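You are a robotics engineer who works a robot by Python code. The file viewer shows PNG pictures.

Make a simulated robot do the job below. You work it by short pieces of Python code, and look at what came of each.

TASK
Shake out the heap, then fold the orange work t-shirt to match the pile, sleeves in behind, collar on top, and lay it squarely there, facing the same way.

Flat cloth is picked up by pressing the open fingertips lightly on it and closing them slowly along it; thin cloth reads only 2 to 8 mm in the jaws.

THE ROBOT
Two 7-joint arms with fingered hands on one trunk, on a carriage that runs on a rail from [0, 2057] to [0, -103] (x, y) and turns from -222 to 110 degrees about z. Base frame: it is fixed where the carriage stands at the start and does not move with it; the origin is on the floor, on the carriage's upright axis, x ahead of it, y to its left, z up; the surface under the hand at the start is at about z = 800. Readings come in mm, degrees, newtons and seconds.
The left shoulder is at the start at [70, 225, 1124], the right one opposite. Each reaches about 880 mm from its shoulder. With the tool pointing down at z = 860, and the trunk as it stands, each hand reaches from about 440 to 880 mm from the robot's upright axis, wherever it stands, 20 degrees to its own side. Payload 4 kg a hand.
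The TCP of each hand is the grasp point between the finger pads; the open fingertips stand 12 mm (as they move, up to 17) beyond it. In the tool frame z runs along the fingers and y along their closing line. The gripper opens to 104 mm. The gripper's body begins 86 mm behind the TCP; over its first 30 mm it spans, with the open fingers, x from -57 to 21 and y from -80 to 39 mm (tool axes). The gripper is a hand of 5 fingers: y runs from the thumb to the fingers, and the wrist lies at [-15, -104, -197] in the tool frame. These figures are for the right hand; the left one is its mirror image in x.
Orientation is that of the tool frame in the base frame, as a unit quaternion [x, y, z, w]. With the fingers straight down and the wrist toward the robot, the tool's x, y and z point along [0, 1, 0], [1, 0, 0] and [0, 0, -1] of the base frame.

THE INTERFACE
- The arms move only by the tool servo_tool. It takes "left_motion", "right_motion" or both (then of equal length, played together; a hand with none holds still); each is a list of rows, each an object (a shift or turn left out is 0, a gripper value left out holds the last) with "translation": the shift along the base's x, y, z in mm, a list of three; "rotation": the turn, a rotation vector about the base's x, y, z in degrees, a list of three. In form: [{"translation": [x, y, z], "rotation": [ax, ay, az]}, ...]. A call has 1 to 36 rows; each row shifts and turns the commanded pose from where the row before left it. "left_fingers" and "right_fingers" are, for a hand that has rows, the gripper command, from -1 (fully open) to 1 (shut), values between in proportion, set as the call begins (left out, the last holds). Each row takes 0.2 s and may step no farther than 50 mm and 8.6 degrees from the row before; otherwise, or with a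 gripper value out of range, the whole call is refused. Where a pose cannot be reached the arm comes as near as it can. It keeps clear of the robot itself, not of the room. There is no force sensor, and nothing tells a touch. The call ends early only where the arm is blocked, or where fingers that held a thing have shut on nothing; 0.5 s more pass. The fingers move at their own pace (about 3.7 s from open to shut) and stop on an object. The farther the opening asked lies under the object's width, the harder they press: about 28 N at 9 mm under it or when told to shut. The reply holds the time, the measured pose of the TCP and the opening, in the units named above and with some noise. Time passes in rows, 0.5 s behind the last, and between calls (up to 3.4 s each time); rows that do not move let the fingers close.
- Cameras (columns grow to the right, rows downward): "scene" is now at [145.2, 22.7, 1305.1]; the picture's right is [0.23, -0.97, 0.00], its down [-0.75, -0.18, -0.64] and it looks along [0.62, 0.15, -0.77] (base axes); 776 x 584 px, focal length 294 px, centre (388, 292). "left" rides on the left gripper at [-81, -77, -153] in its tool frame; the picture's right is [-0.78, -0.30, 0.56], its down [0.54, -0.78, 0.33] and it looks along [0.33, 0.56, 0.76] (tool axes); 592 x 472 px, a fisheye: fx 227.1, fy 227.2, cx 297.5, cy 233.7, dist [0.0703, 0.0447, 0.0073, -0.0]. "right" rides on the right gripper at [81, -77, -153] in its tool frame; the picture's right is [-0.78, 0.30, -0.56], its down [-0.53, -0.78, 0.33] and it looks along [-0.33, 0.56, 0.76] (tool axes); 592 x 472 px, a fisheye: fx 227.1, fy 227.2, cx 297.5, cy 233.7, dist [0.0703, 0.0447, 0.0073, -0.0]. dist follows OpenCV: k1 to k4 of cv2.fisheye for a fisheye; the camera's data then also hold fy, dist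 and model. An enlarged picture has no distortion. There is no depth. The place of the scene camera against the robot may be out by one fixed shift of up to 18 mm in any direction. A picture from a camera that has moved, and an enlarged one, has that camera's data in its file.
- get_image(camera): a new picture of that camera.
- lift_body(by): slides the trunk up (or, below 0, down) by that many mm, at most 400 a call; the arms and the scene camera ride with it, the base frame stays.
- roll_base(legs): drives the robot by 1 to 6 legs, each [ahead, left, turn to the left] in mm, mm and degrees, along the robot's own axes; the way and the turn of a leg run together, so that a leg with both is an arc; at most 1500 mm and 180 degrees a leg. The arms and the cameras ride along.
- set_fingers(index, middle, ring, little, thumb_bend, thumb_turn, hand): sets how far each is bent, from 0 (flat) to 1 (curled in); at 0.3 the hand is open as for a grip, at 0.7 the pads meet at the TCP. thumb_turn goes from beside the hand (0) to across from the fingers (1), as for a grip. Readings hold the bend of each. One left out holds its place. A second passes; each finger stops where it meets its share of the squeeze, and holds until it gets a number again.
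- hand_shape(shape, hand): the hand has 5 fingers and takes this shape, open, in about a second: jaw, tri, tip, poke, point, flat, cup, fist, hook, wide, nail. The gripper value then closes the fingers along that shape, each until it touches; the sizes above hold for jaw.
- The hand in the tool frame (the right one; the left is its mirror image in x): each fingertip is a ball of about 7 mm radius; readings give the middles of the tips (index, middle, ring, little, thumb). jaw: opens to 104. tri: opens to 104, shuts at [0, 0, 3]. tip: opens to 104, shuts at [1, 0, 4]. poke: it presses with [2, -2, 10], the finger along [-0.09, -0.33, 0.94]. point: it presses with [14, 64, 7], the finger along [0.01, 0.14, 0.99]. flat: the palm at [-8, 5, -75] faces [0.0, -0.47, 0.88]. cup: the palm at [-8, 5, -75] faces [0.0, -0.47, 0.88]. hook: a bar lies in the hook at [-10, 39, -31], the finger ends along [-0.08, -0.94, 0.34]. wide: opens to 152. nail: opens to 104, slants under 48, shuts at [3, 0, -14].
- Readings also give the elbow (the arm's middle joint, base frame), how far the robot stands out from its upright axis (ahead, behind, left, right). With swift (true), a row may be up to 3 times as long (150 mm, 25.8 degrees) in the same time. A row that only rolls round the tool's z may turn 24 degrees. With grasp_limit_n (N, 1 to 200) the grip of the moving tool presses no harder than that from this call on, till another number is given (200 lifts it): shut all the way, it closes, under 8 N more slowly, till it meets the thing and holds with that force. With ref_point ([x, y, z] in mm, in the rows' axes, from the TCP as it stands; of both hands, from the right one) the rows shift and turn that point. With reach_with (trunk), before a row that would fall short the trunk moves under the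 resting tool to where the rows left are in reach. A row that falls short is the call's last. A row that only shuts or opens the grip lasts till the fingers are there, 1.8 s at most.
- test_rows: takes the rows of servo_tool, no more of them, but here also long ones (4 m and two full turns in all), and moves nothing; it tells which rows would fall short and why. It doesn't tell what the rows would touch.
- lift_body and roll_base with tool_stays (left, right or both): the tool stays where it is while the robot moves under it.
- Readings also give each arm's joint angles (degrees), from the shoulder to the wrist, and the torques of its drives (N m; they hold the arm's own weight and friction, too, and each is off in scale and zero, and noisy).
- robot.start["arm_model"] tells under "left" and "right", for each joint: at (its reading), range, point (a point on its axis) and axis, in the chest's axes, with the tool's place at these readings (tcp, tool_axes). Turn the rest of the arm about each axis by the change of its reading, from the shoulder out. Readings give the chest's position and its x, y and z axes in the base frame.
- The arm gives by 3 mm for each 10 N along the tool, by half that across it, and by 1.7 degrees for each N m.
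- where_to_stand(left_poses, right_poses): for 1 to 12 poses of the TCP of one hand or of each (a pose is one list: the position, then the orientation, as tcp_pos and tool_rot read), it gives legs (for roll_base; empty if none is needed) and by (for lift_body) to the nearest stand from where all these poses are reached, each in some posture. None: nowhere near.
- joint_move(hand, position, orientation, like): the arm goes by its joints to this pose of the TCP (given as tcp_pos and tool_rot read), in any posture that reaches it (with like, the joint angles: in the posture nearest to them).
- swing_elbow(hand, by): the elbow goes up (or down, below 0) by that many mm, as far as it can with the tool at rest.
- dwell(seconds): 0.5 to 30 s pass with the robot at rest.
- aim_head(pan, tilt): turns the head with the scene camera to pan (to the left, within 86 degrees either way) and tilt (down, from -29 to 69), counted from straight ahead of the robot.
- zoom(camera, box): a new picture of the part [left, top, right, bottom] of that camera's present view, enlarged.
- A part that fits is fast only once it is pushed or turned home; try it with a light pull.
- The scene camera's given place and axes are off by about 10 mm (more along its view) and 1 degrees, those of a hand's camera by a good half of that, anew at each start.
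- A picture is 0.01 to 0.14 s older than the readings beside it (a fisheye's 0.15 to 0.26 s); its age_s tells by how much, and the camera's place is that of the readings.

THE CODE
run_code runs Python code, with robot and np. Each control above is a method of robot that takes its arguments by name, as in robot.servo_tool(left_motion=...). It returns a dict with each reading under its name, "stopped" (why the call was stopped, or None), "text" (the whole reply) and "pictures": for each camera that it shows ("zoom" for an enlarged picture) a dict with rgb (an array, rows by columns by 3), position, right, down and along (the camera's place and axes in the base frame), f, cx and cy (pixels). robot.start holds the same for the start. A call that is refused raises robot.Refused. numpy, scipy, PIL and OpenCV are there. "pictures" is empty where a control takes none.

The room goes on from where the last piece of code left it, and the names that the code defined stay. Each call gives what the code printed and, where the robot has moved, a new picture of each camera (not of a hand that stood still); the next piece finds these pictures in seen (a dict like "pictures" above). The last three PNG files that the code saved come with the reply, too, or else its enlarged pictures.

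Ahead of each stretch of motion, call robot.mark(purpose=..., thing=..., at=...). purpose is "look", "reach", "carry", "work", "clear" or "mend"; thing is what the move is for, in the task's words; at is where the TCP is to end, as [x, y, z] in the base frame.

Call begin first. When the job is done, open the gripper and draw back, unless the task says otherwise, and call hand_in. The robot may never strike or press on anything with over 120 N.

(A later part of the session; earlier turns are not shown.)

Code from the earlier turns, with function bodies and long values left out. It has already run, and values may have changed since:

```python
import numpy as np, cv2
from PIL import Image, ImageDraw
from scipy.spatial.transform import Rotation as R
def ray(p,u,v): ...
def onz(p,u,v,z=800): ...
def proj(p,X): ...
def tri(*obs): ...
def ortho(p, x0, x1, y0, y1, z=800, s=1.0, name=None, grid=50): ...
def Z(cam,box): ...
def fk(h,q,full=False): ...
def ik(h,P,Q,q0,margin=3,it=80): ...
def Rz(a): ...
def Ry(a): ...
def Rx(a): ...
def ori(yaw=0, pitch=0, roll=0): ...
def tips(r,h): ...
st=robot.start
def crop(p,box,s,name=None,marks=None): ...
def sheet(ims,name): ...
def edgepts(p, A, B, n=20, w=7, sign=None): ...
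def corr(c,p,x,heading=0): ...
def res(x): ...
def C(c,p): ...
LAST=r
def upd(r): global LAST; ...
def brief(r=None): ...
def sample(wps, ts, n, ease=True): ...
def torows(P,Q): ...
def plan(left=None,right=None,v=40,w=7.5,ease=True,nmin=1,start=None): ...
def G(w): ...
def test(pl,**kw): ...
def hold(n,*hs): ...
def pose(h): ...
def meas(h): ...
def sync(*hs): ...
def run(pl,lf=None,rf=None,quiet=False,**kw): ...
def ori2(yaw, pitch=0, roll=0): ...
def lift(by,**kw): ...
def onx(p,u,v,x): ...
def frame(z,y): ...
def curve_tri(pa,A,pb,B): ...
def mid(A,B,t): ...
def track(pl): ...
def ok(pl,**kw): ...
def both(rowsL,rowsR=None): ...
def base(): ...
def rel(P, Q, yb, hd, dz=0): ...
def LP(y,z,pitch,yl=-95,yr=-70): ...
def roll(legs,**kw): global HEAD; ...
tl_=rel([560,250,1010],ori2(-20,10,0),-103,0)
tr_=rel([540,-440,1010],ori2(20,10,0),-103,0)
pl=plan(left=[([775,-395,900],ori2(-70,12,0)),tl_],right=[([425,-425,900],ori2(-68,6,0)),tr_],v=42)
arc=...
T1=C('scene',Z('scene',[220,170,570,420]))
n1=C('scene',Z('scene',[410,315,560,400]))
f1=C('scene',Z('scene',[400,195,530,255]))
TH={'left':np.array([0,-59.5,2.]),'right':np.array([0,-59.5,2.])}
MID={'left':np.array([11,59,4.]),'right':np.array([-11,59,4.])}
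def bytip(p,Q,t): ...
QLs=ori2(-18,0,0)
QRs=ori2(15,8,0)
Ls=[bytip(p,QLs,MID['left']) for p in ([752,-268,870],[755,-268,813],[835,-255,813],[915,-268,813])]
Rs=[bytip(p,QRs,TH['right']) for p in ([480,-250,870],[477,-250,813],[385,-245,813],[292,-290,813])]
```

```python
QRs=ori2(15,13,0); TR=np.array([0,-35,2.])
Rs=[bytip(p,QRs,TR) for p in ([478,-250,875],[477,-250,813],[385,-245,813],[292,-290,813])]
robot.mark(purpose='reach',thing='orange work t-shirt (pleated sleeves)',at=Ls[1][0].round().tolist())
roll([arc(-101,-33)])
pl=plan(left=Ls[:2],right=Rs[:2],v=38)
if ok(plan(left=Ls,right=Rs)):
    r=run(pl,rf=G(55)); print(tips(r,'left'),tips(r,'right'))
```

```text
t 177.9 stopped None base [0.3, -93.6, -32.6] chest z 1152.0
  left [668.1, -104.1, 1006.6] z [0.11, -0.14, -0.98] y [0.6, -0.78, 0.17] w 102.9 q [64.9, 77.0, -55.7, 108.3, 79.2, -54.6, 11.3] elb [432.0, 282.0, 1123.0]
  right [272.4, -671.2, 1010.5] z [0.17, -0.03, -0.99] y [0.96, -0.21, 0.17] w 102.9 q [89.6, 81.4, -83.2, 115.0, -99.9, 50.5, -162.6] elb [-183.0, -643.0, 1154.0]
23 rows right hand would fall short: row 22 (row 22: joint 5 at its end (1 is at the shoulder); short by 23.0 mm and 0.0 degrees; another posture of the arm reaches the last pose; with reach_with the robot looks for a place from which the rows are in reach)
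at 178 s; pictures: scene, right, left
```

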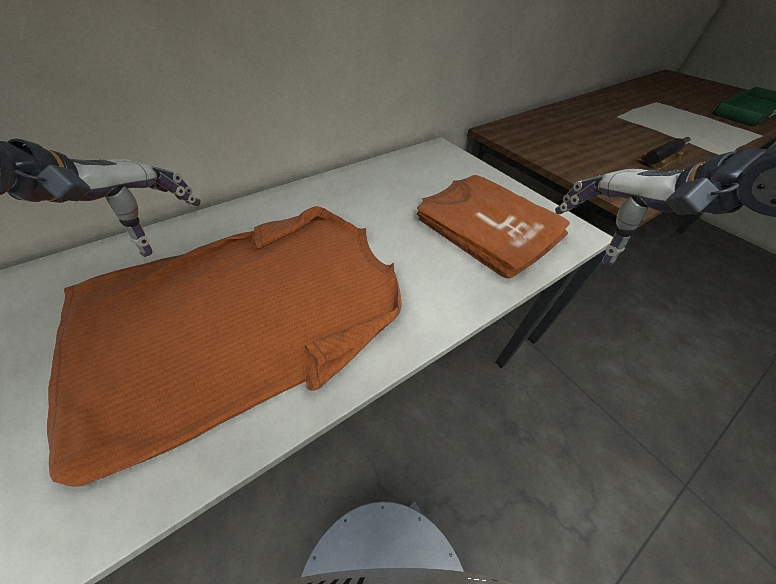

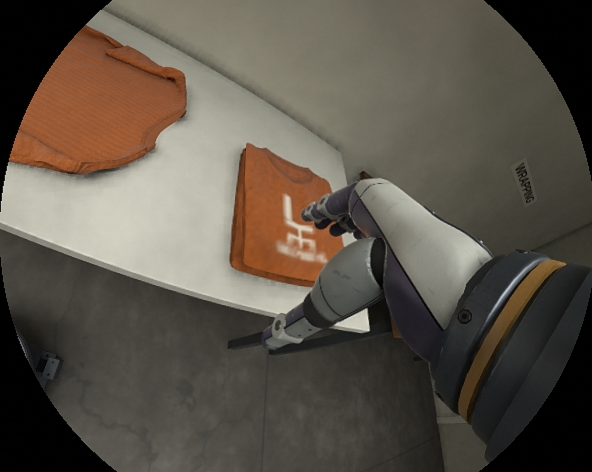

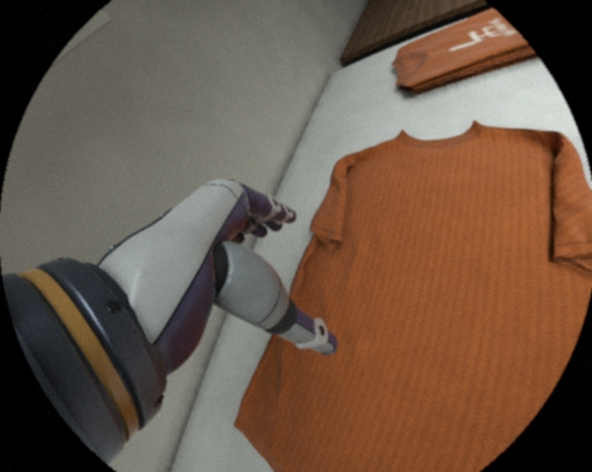

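```python
lc=C('left',robot.get_image(camera='left')['pictures']['left']); sc=C('scene',robot.get_image(camera='scene')['pictures']['scene'])
zf=C('left',Z('left',[295,140,385,290])); zs=C('scene',Z('scene',[40,195,420,495]))
sheet([ortho(lc,330,930,-520,220,z=806,s=1.1),ortho(zs,330,930,-520,220,z=806,s=1.1)],'a.png'); Image.fromarray(zf['rgb']).save('b.png')
for yaw,pt in((0,10),(-10,10),(30,10)):
    QRs=ori2(yaw,pt,0); Rs=[bytip(p,QRs,TR) for p in ([478,-250,875],[477,-250,813],[385,-245,813],[292,-290,813])]
    print(yaw,end=' '); ok(plan(left=Ls,right=Rs,v=25))
```

```text
0 38 rows right hand would fall short: row 19 (row 19: joint 5 at its end (1 is at the shoulder); short by 25.0 mm and 0.0 degrees; another posture of the arm reaches the last pose; with reach_with the robot looks for a place from which the rows are in reach)
-10 35 rows OK
30 36 rows OK
at 178 s; pictures: scene, a.png, b.png
```

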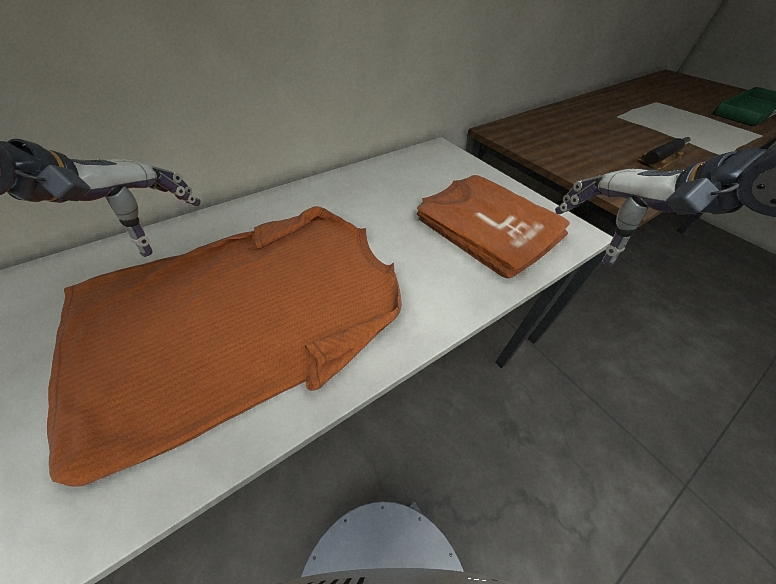

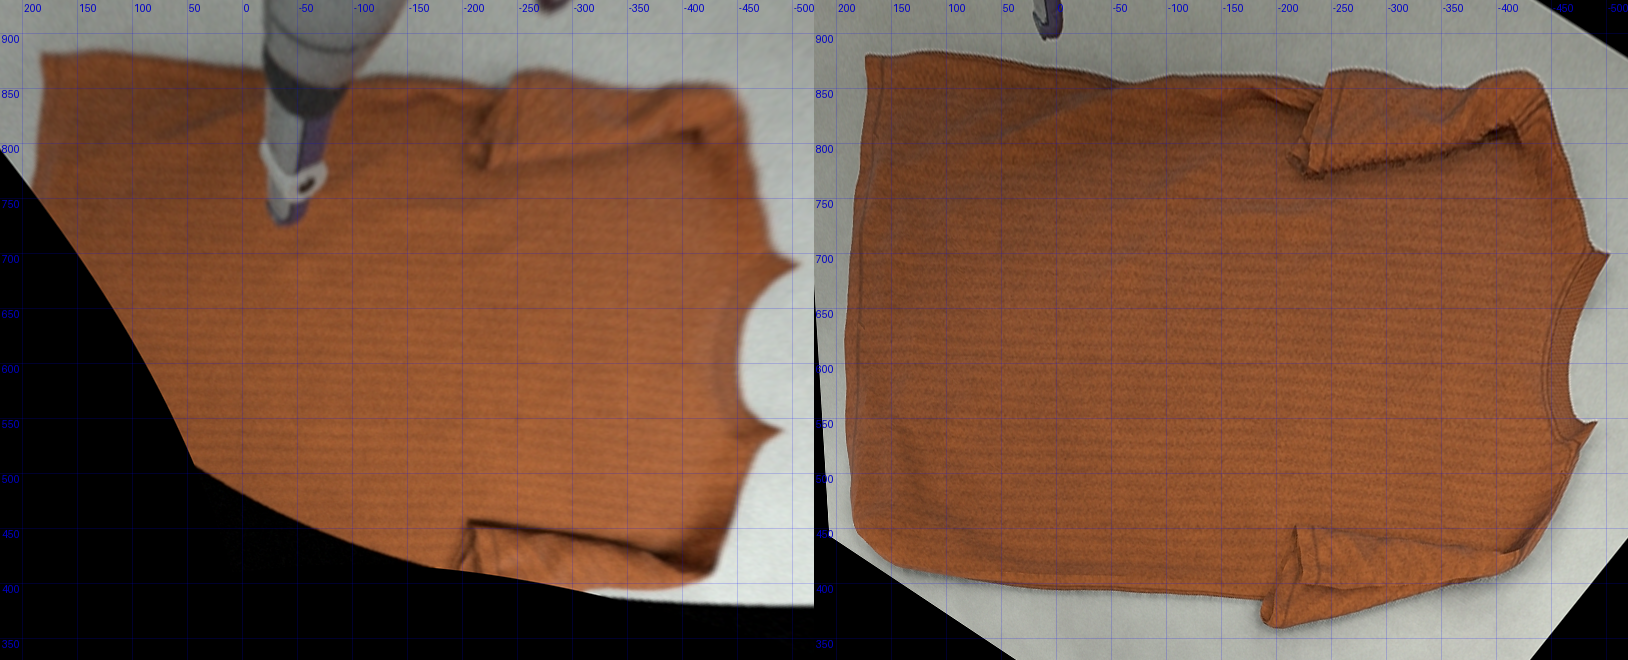

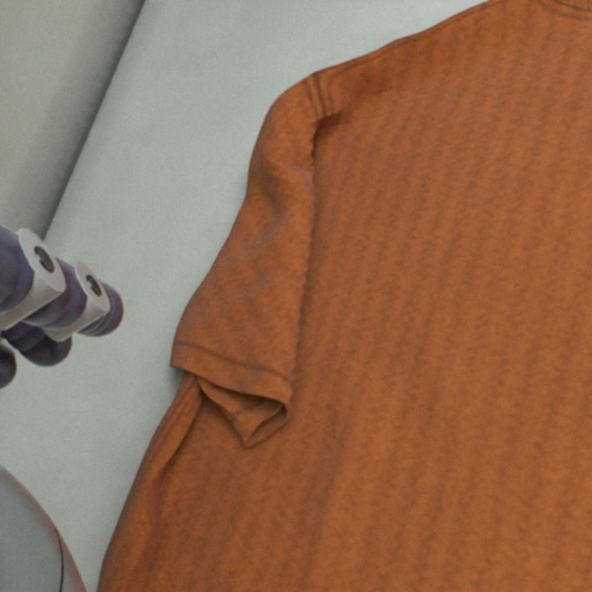

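```python
QRs=ori2(-10,10,0); Rs=[bytip(p,QRs,TR) for p in ([476,-250,875],[475,-250,813],[385,-245,813],[292,-290,813])]
r=run(plan(left=Ls[:2],right=Rs[:2],v=38),rf=G(55)); print(tips(r,'left'),tips(r,'right'))
```

```text
t 182.1 stopped None base [0.4, -93.7, -32.7] chest z 1151.5
  left [695.8, -260.7, 816.5] z [-0.0, -0.0, -1.0] y [0.95, -0.31, -0.0] w 102.9 q [60.5, 38.5, -67.9, 83.9, 35.5, -70.2, 61.1] elb [493.0, 88.0, 1021.0]
  right [509.1, -256.6, 820.5] z [0.17, -0.03, -0.99] y [0.97, -0.17, 0.17] w 54.4 q [74.3, 6.0, -100.4, 97.1, -154.7, 69.8, -95.7] elb [204.0, -514.0, 1056.0]
  meas-cmd {'left': [0.3, -0.5, -0.5], 'right': [0.5, -0.7, -0.5]}
[[ 748.4 -284.5  813.1]
 [ 754.7 -268.7  812.5]
 [ 761.9 -253.   815.9]
 [ 760.8 -237.1  833.3]
 [ 638.9 -242.1  814.2]] [[ 544.1 -257.1  821.7]
 [ 542.5 -273.5  822. ]
 [ 538.2 -289.1  826.6]
 [ 536.  -305.4  838.2]
 [ 475.7 -250.7  811.4]]
at 182 s; pictures: scene, right, left
```

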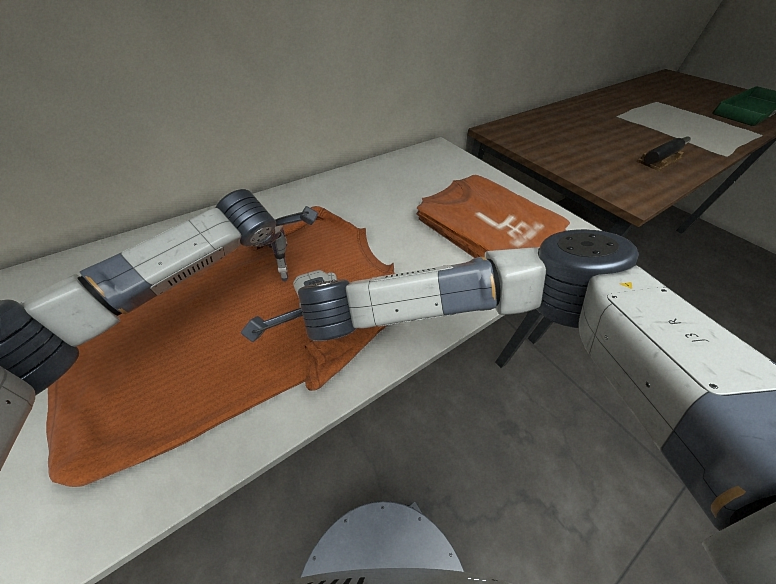

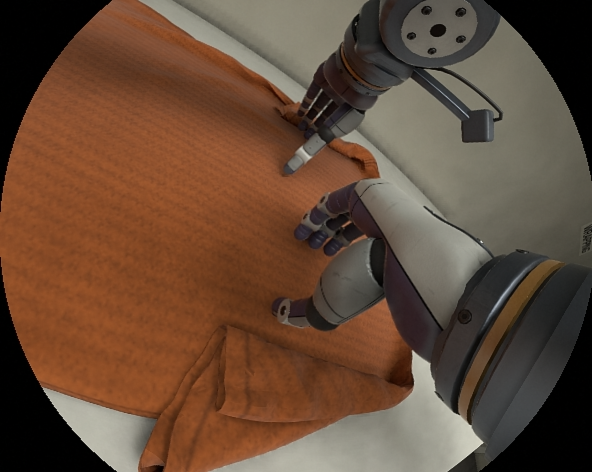

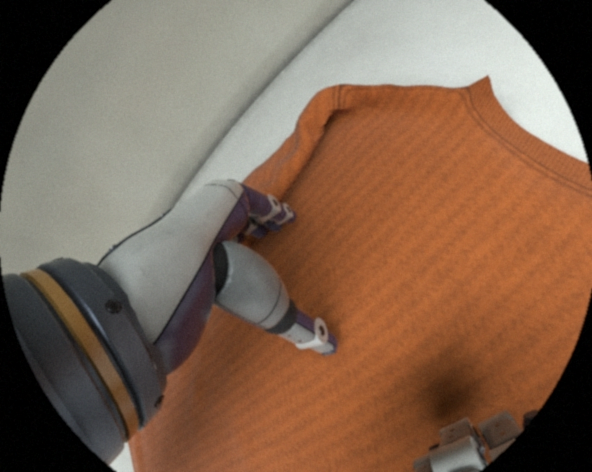

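```python
robot.mark(purpose='work',thing='orange work t-shirt (smooth the sleeves out)',at=Ls[3][0].round().tolist())
up=np.array([0,0,1.5])
r=run(plan(left=[(Ls[2][0]+up,QLs)],right=[(Rs[2][0]+2*up,QRs)],v=14)); print(tips(r,'left'),tips(r,'right'))
```

```text
t 184.6 stopped None base [0.4, -93.7, -32.7] chest z 1151.8
  left [775.7, -247.7, 818.1] z [-0.0, -0.0, -1.0] y [0.95, -0.31, 0.0] w 102.9 q [64.6, 35.0, -67.2, 64.9, 41.6, -60.9, 48.2] elb [500.0, 63.0, 1035.0]
  right [418.6, -251.7, 823.8] z [0.17, -0.03, -0.99] y [0.97, -0.17, 0.17] w 54.4 q [72.2, 12.4, -102.7, 115.8, -160.3, 81.1, -89.1] elb [176.0, -542.0, 1045.0]
  meas-cmd {'left': [0.2, -0.5, -0.4], 'right': [-0.0, -0.8, -0.3]}
[[ 828.3 -271.5  814.9]
 [ 835.4 -256.6  814.2]
 [ 841.8 -240.   817.7]
 [ 840.7 -224.1  835.1]
 [ 718.8 -229.1  815.6]] [[ 453.6 -252.2  825.1]
 [ 452.  -268.6  825.3]
 [ 447.7 -284.2  829.9]
 [ 445.5 -300.5  841.5]
 [ 385.2 -245.8  814.6]]
at 185 s; pictures: scene, right, left
```

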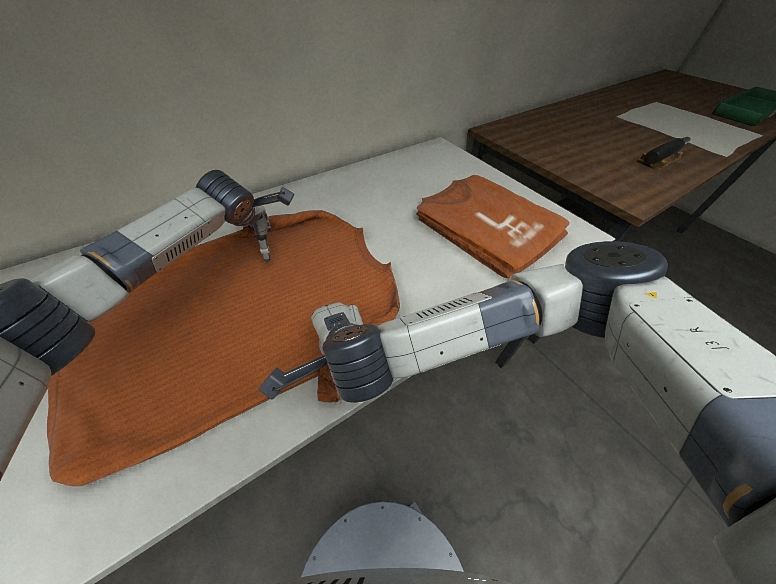

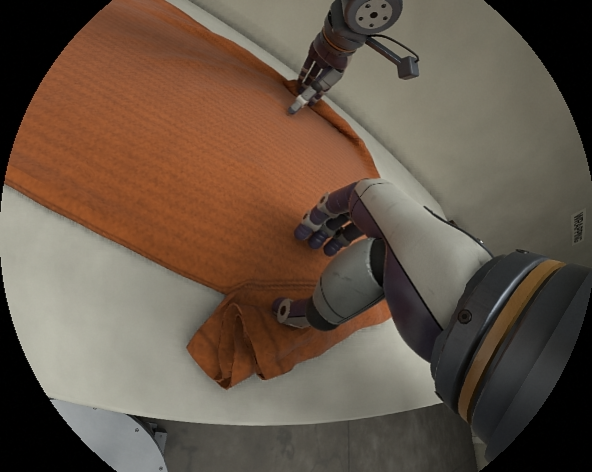

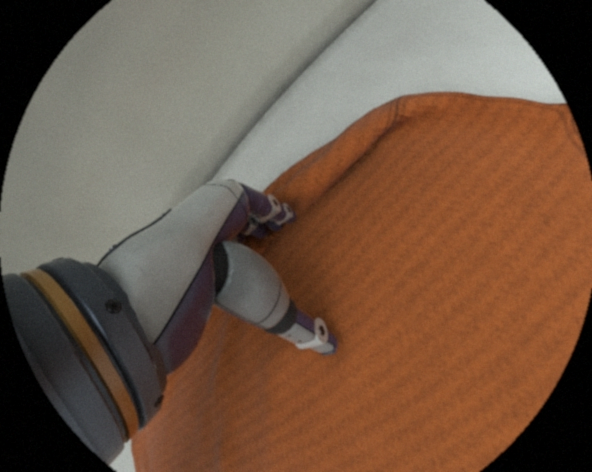

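```python
pl=plan(left=[(Ls[3][0]-[0,0,1],QLs)],right=[(Rs[3][0]+[0,0,0.5],QRs)],v=14)
if ok(pl):
    r=run(pl); print(tips(r,'left'),tips(r,'right'))
```

```text
8 rows OK
t 186.9 stopped None base [0.4, -93.7, -32.7] chest z 1151.9
  left [855.7, -260.7, 815.9] z [0.0, -0.0, -1.0] y [0.95, -0.31, 0.0] w 102.1 q [72.6, 17.9, -63.9, 23.2, 50.5, -47.7, 24.0] elb [494.0, -43.0, 1062.0]
  right [325.5, -296.3, 821.8] z [0.17, -0.03, -0.98] y [0.97, -0.17, 0.17] w 55.5 q [88.4, 18.3, -124.1, 133.7, -163.7, 80.5, -67.1] elb [164.0, -578.0, 1131.0]
  meas-cmd {'left': [0.2, -0.5, -0.1], 'right': [-0.1, -0.4, 0.3]}
[[ 908.3 -284.5  812.9]
 [ 915.  -269.7  813.2]
 [ 920.5 -254.4  817. ]
 [ 920.6 -237.1  833.1]
 [ 798.8 -242.1  813.2]] [[ 360.5 -296.8  823.1]
 [ 358.8 -313.2  823.3]
 [ 354.5 -328.8  827.9]
 [ 352.3 -345.2  839.4]
 [ 292.1 -290.3  812.6]]
at 187 s; pictures: scene, right, left
```

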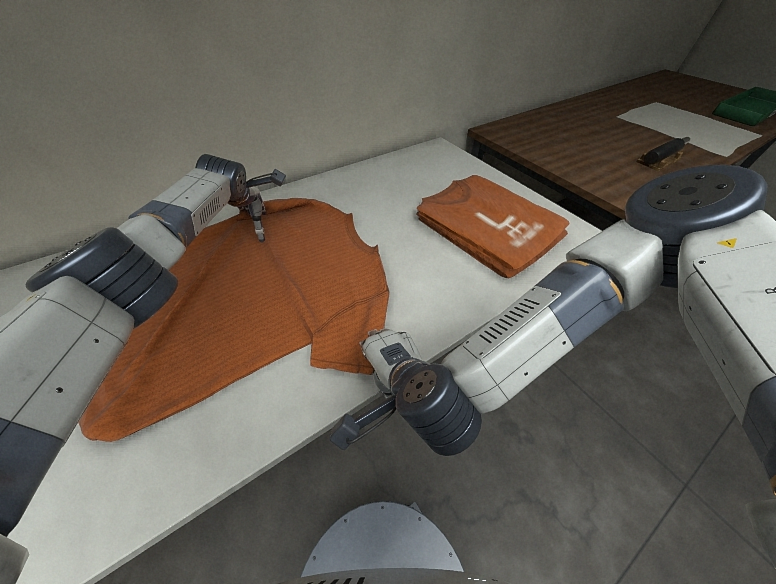

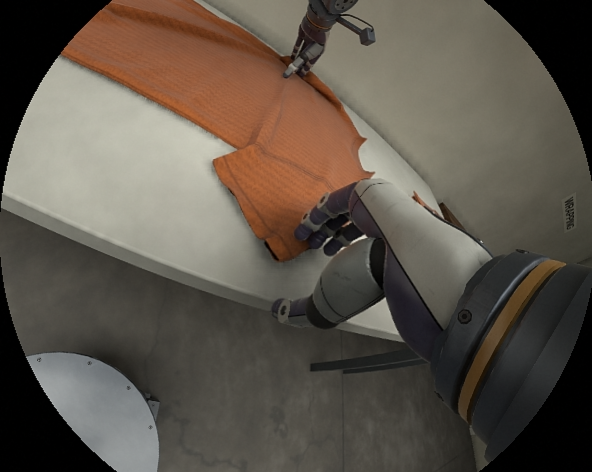

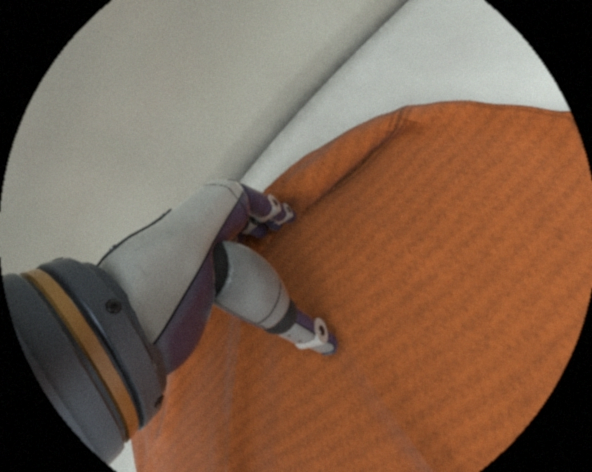

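```python
zs=C('scene',Z('scene',[70,180,420,445]))
ortho(zs,280,1030,-560,240,z=804,s=1.3,name='a.png')
a=Z('right',[240,20,380,140]); Image.fromarray(a['rgb']).save('b.png')
a=Z('left',[235,90,425,270]); Image.fromarray(a['rgb']).save('c.png')
print(LAST['left_joint torques'],LAST['left_fingertips'])
```

```text
[21.3, 1.54, 2.84, 2.68, -0.26, 0.57, 0.18] [[-6.2, 57.4, 3.2], [9.9, 59.2, 2.9], [26.2, 59.6, -1.0], [42.6, 54.4, -17.1], [0.0, -59.9, 2.5]]
at 187 s; pictures: a.png, b.png, c.png
```

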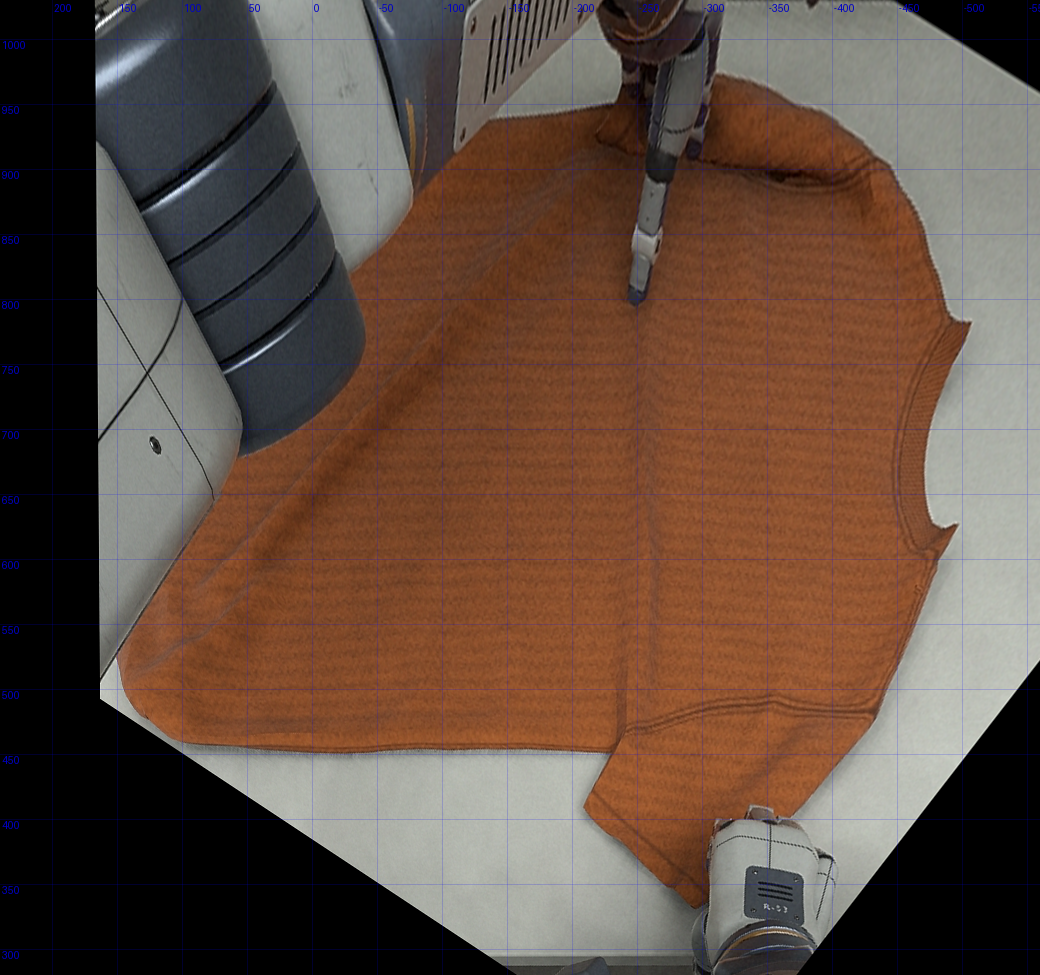

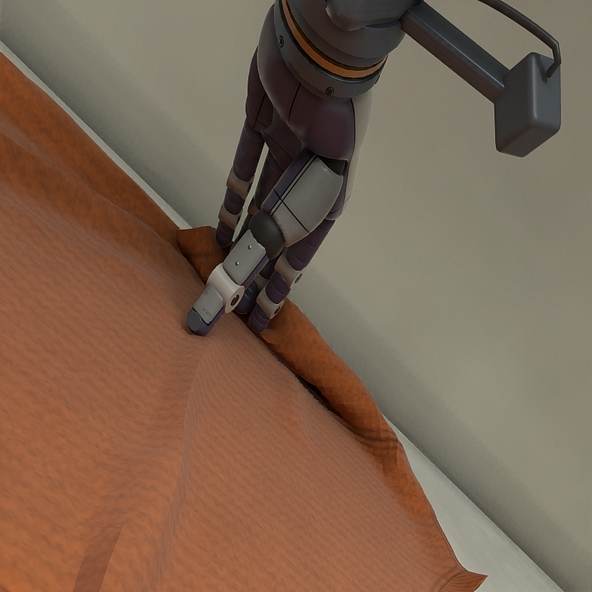

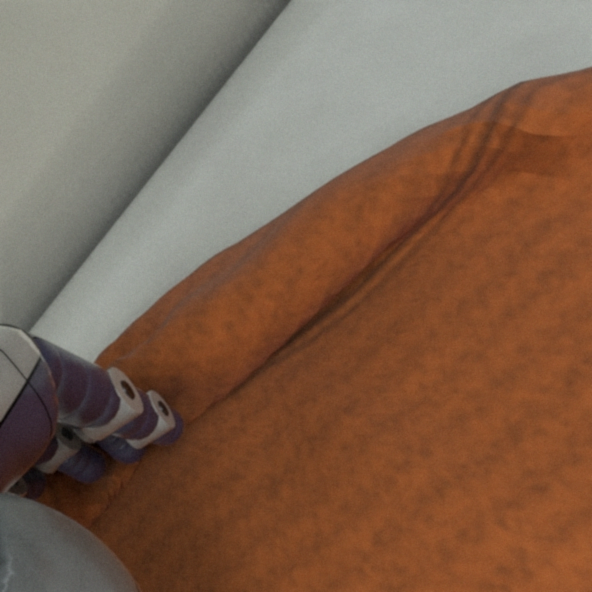

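```python
sync()
YN=-55
tl_=rel([480,210,990],ori2(-70,0,5),YN,0,70); tr_=rel([400,-385,990],ori2(55,0,-5),YN,0,70)
print(tl_[0],tr_[0])
pl=plan(left=[([850,-255,860],QLs),tl_],right=[([325,-305,865],ori2(-5,8,0)),tr_],v=40)
if ok(pl):
    robot.mark(purpose='reach',thing='orange work t-shirt (near sleeve and hem corner)',at=[480,210,990])
    run(pl,lf=G(64),rf=G(64),quiet=True)
    roll([arc(YN,0)]); lift(70); brief()
```

```text
[ 547.1 -130.   920. ] [ 158.3 -587.5  920. ]
14 rows right hand would fall short: row 12, 13, 14 (row 12: joint 3, 7 at its end (1 is at the shoulder); short by 34.0 mm and 2.0 degrees; another posture of the arm reaches the last pose; with reach_with the robot looks for a place from which the rows are in reach)
at 187 s; pictures: scene
```

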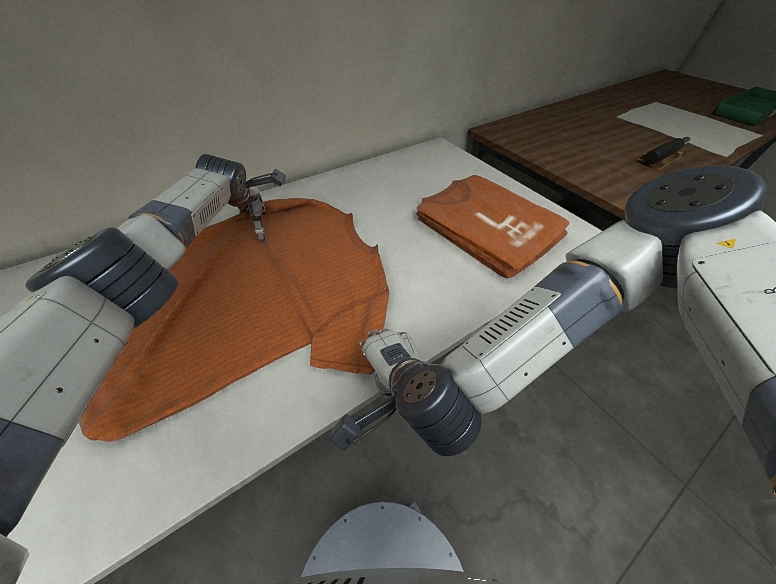

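```python
pl=plan(left=[([850,-255,860],QLs),tl_],right=[([325,-305,865],QRs),([300,-400,930],ori2(-15,8,0))],v=40)
if ok(pl):
    robot.mark(purpose='reach',thing='orange work t-shirt (near sleeve and hem corner)',at=[480,210,990])
    run(pl,lf=G(64),rf=G(64),quiet=True)
    roll([arc(YN,0)]); lift(70); brief()
```

```text
14 rows OK
t 192.9 stopped None base [-1.5, -58.1, 0.3] chest z 1151.0
  left [477.1, 212.0, 919.1] z [0.08, 0.04, -1.0] y [0.35, -0.94, -0.01] w 62.5 q [54.6, 72.0, -54.5, 113.4, 97.9, -62.1, -37.2] elb [173.0, 486.0, 1091.0]
  right [417.8, -148.8, 929.2] z [0.13, 0.04, -0.99] y [0.94, 0.31, 0.14] w 64.0 q [108.6, 43.3, -119.6, 143.8, -143.5, 68.7, -81.7] elb [321.0, -503.0, 1224.0]
t 194.3 stopped None base [-1.5, -58.1, 0.3] chest z 1220.9
  left [477.1, 211.9, 988.7] z [0.08, 0.04, -1.0] y [0.35, -0.94, -0.01] w 62.5 q [54.4, 72.0, -54.3, 113.4, 97.9, -62.2, -37.2] elb [173.0, 486.0, 1160.0]
  right [417.7, -149.0, 998.9] z [0.13, 0.04, -0.99] y [0.94, 0.31, 0.14] w 64.0 q [108.6, 43.3, -119.5, 143.8, -143.5, 68.8, -81.7] elb [322.0, -503.0, 1294.0]
at 194 s; pictures: scene, right, left
```

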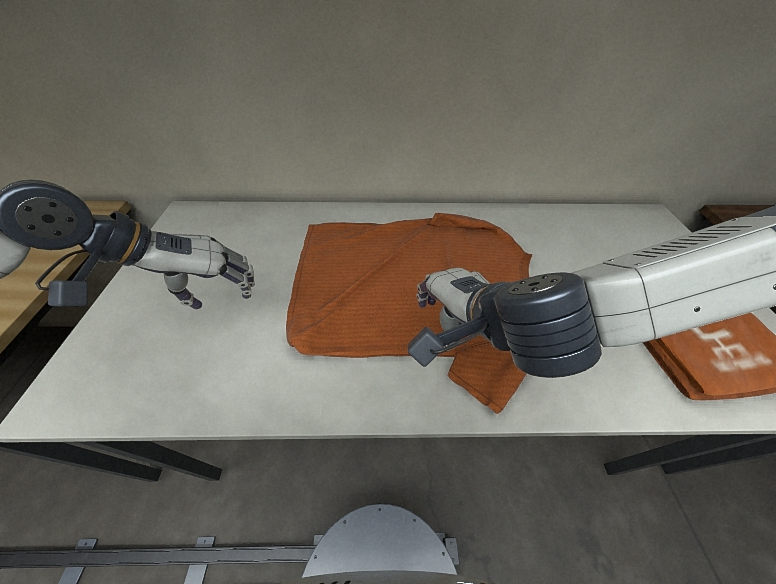

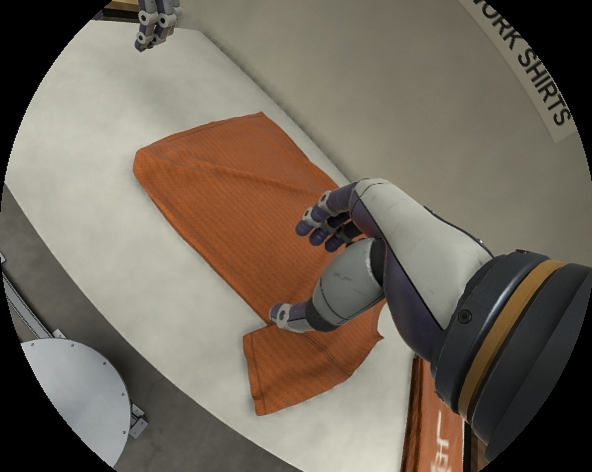

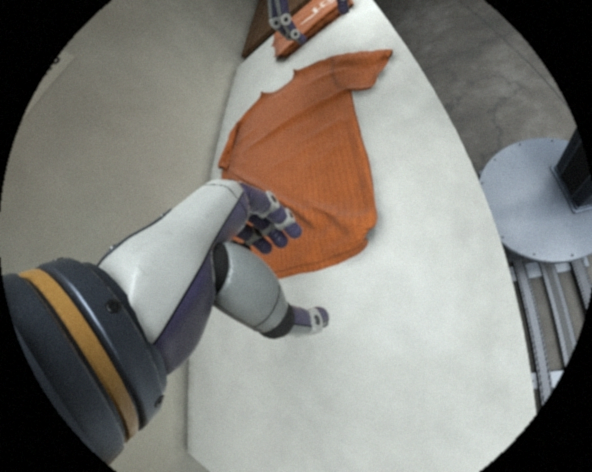

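```python
zs=C('scene',Z('scene',[270,200,570,425])); zr_=C('right',Z('right',[110,100,400,425]))
lc=C('left',Z('left',[300,170,400,290]))
sheet([ortho(zs,280,1030,-540,240,z=804,s=1.1),ortho(C('right',robot.get_image(camera='right')['pictures']['right']),280,1030,-540,240,z=804,s=1.1)],'a.png')
Image.fromarray(lc['rgb']).save('b.png')
def toch(P,Q):
    b,h=base(); M=Rz(-h); return M@(np.array(P,float)-b)-[0,0,LAST['chest position'][2]],M@Q
for P,Q in [([385,-300,930],ori2(50,0,0)),([372,-275,813],ori2(50,0,0)),([235,-275,840],ori2(60,0,0)),([615,-275,830],ori2(80,0,0))]:
    print(ik('right',*toch(P,Q),[50,50,-60,120,70,-70,0]))
```

```text
(array([ 34.5,  83.8, -52.8, 134.1,  73.5, -43.7,   0.1]), np.float64(0.013004596547473535))
(array([ 23.2,  72.6, -60.6, 126.4,  49.4, -36. ,   7.5]), np.float64(0.011072503041472078))
(array([ 22.1,  89.9, -77.3, 141. ,  38.4, -20.5,   8. ]), np.float64(14.018128115489757))
(array([ 54.1,  37. , -57.5,  63.5,  95.2, -68.4, -68.2]), np.float64(0.03883835621715727))
at 194 s; pictures: a.png, b.png
```

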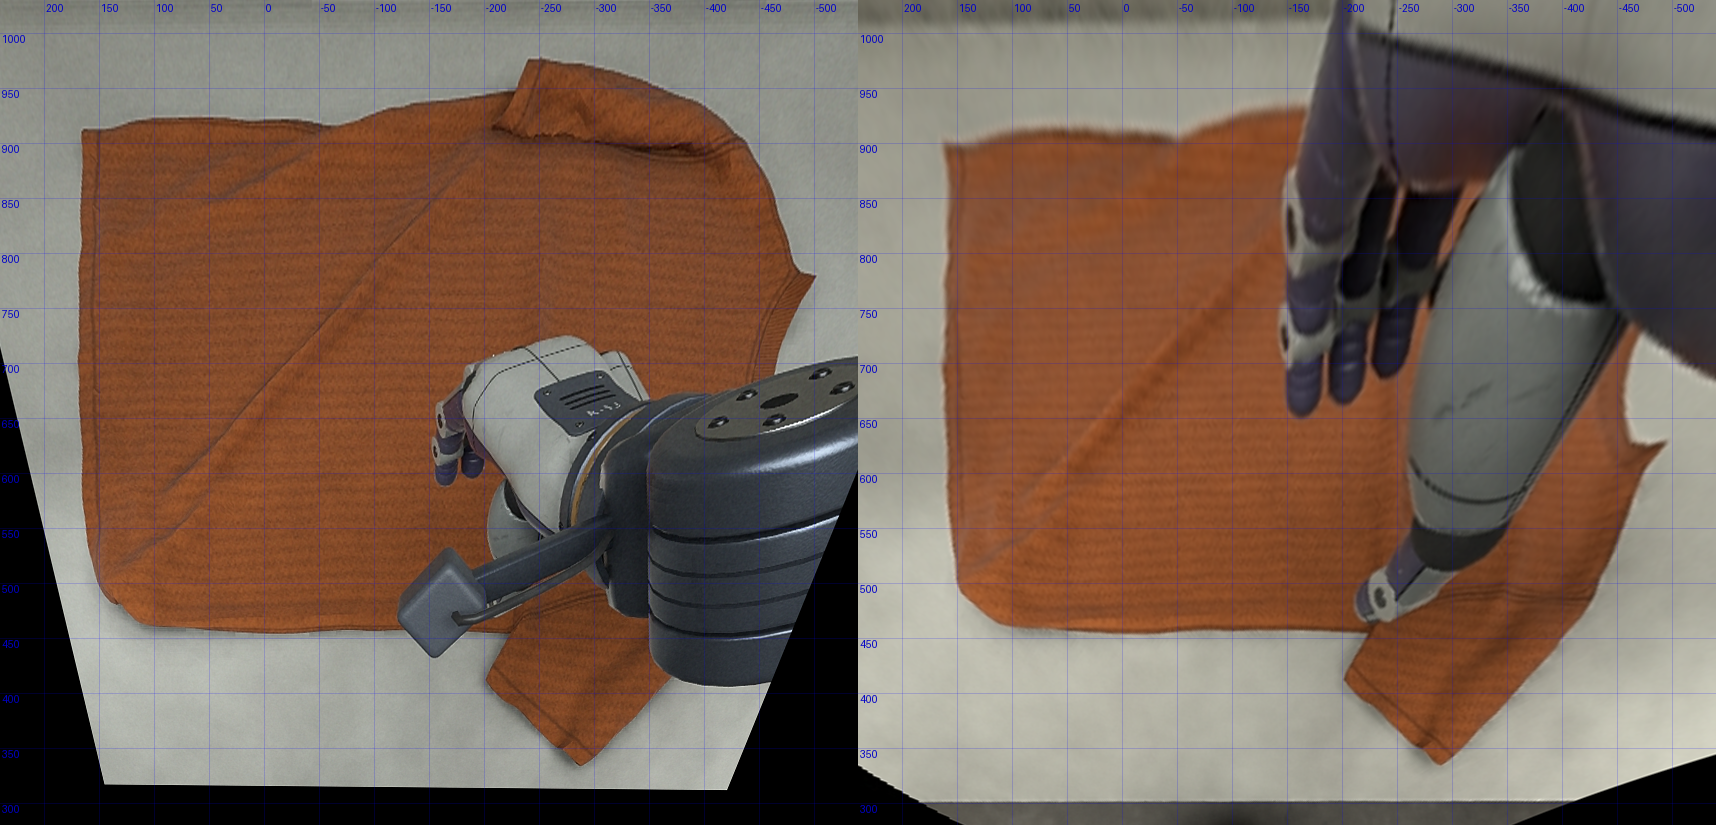

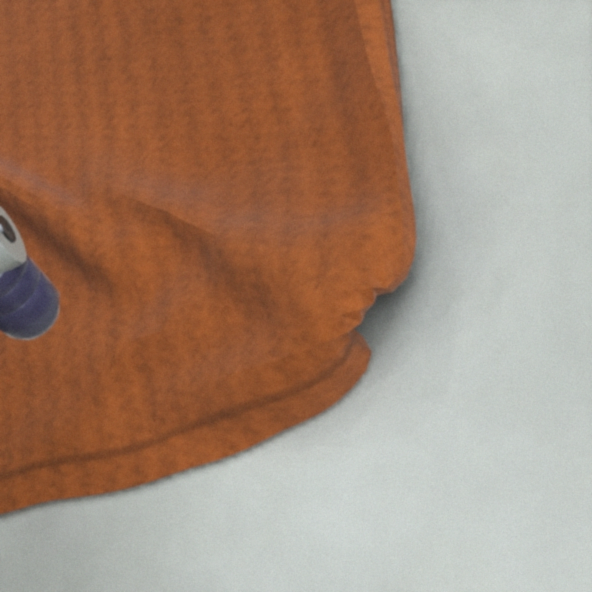

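```python
QRp=ori2(50,1,-5); QLp=ori2(-88,1,5)
print(np.array(st['right_fingertips'])@QRp.T, np.array(st['left_fingertips'])@QLp.T)
def quat(Q): return R.from_matrix(Q).as_quat().tolist()
robot.mark(purpose='reach',thing='orange work t-shirt (near sleeve)',at=[390,-258,900])
try:
    r=upd(robot.joint_move(hand='right',position=[390,-262,915],orientation=quat(QRp),like=[40,60,-65,130,60,-55,10])); sync('right'); brief()
except robot.Refused as e: print(e)
```

```text
[[ 32.   48.5  -3.1]
 [ 47.3  38.3  -1.4]
 [ 58.8  27.1   3.3]
 [ 67.7  16.1  23.3]
 [-37.9 -45.   -2.4]] [[ -4.  -58.2  -2.5]
 [ 14.1 -58.9  -2.5]
 [ 30.6 -59.    4.2]
 [ 43.2 -55.4  24.1]
 [ -1.6  59.   -2.5]]
t 199.4 stopped None base [-1.5, -58.1, 0.3] chest z 1221.0
  left [476.7, 211.9, 989.5] z [0.08, 0.04, -1.0] y [0.35, -0.94, -0.01] w 62.5 q [54.5, 72.0, -54.3, 113.5, 97.9, -62.2, -37.2] elb [173.0, 486.0, 1161.0]
  right [389.7, -261.9, 915.1] z [0.08, -0.04, -1.0] y [0.64, 0.77, 0.02] w 64.0 q [38.0, 75.8, -59.6, 137.5, 53.9, -48.3, 13.7] elb [143.0, -608.0, 1148.0]
at 199 s; pictures: scene, right
```

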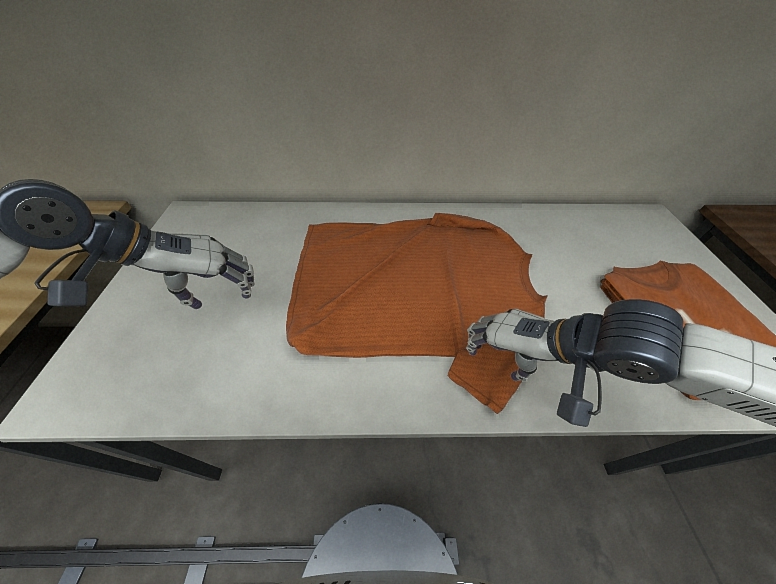

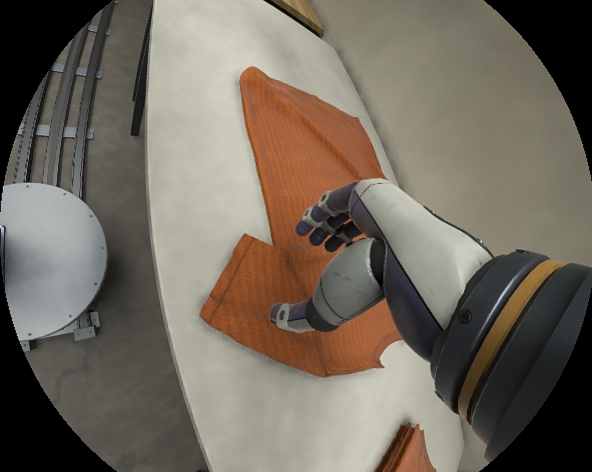

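```python
QLp=ori2(-88,0,5)
gL=np.array([477,76,811.]); gR=np.array([389,-259,810.])
full=plan(left=[(gL+[0,10,60],QLp),(gL,QLp),([450,62,835],QLp),([355,70,835],QLp),([385,70,865],ori2(-88,0,-5)),([425,70,862],ori2(-88,0,-18)),([472,70,830],ori2(-88,0,-28))],
 right=[(gR+[0,0,55],QRp),(gR,QRp),([360,-245,838],ori2(65,0,-3)),([242,-245,845],ori2(88,0,0)),([300,-245,930],ori2(92,0,5)),([440,-245,940],ori2(95,0,12)),([586,-245,835],ori2(98,0,18))])
if ok(full):
    robot.mark(purpose='reach',thing='orange work t-shirt (near sleeve and hem corner)',at=gR.tolist())
    r=run(plan(left=[(gL+[0,10,60],QLp),(gL,QLp)],right=[(gR+[0,0,45],QRp),(gR,QRp)],v=25)); print(tips(r,'left'),tips(r,'right'))
```

```text
27 rows OK
t 201.9 stopped None base [-1.5, -58.1, 0.3] chest z 1220.5
  left [476.8, 75.8, 813.6] z [0.09, -0.0, -1.0] y [0.03, -1.0, 0.01] w 62.5 q [45.1, 47.2, -66.3, 100.2, 84.1, -54.1, -51.1] elb [247.0, 405.0, 1054.0]
  right [388.6, -257.4, 813.9] z [0.07, -0.05, -1.0] y [0.64, 0.77, 0.01] w 64.0 q [27.4, 68.5, -64.7, 127.2, 38.0, -39.9, 15.0] elb [146.0, -593.0, 1099.0]
  meas-cmd {'left': [-0.2, -0.2, 2.6], 'right': [-0.4, 1.6, 3.9]}
[[472.5  36.6 810.3]
 [489.5  37.7 811.2]
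 [504.7  36.9 816.3]
 [518.8  35.9 830.4]
 [477.2 115.4 810.6]] [[ 409.  -223.5  809.8]
 [ 422.7 -234.2  811.6]
 [ 435.  -243.2  816.5]
 [ 447.4 -252.   829.7]
 [ 364.3 -289.8  810.6]]
at 202 s; pictures: scene, right, left
```

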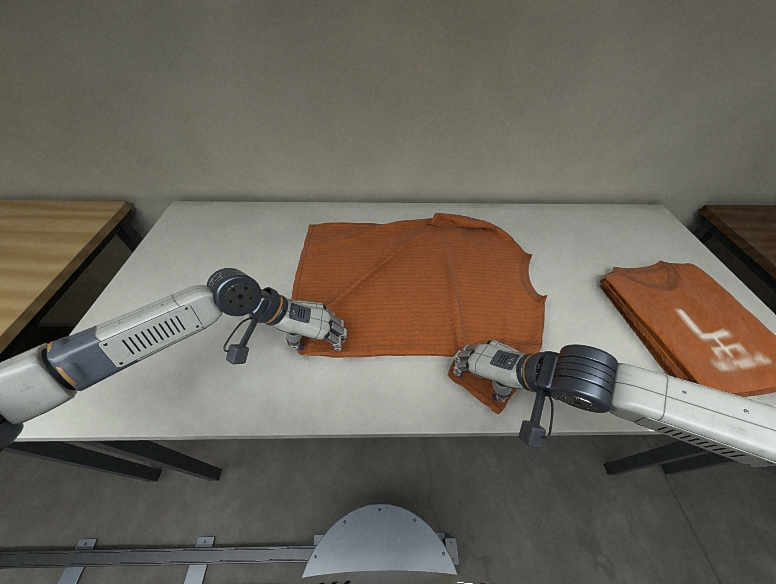

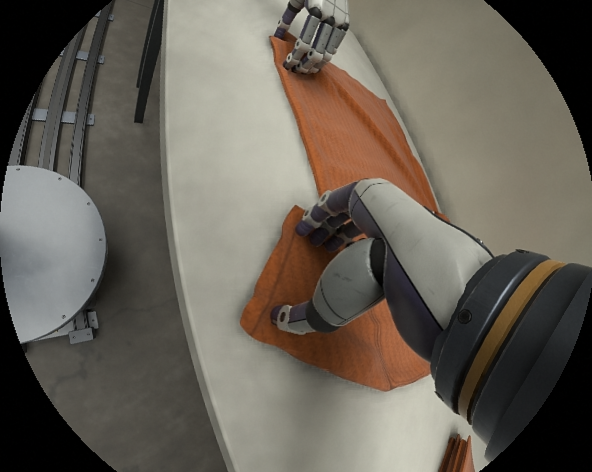

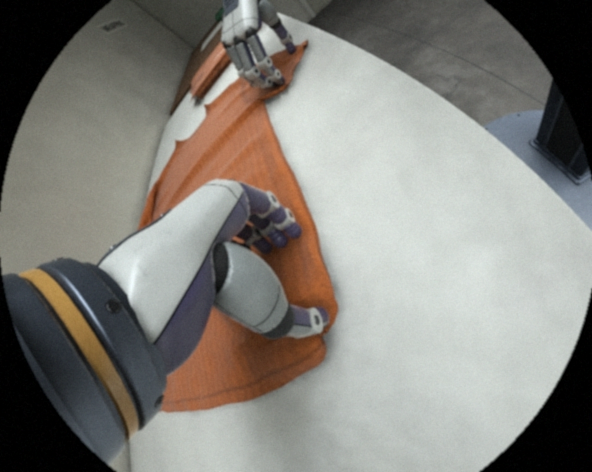

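```python
pl={'left_motion':[{'translation':[0,-2.2,0]}]*9+[{'translation':[0,0,0]}]*3,'right_motion':[{'translation':[1.4,1.7,0.1]}]*9+[{'translation':[0,0,0]}]*3}
r=run(pl,lf=1,rf=1); print(r['left_fingertips'],r['right_fingertips'])
a=Z('left',[235,195,385,365]); b=Z('right',[200,180,370,370])
```

```text
t 204.9 stopped None base [-1.5, -58.1, 0.3] chest z 1220.2
  left [476.9, 55.4, 814.8] z [0.09, 0.0, -1.0] y [0.03, -1.0, -0.0] w 0.0 q [45.6, 44.9, -67.0, 100.7, 81.0, -54.3, -47.5] elb [255.0, 394.0, 1048.0]
  right [401.1, -243.4, 813.1] z [0.08, -0.04, -1.0] y [0.64, 0.77, 0.02] w 2.6 q [28.9, 65.0, -64.6, 125.7, 38.4, -42.4, 14.8] elb [158.0, -583.0, 1084.0]
  meas-cmd {'left': [-0.1, -0.8, 3.8], 'right': [-0.5, 0.3, 2.2]}
[[-6.7, 3.7, 4.3], [10.7, 4.4, 4.4], [28.0, 0.0, -0.5], [42.8, 0.9, -12.6], [0.9, -12.5, 4.5]] [[6.1, -4.4, 2.0], [-10.8, -2.9, 2.2], [-26.7, -0.5, 0.0], [-41.5, 1.2, -12.5], [-1.6, -19.8, 0.4]]
at 205 s; pictures: scene, right, left, 223_zoom.png, 224_zoom.png
```

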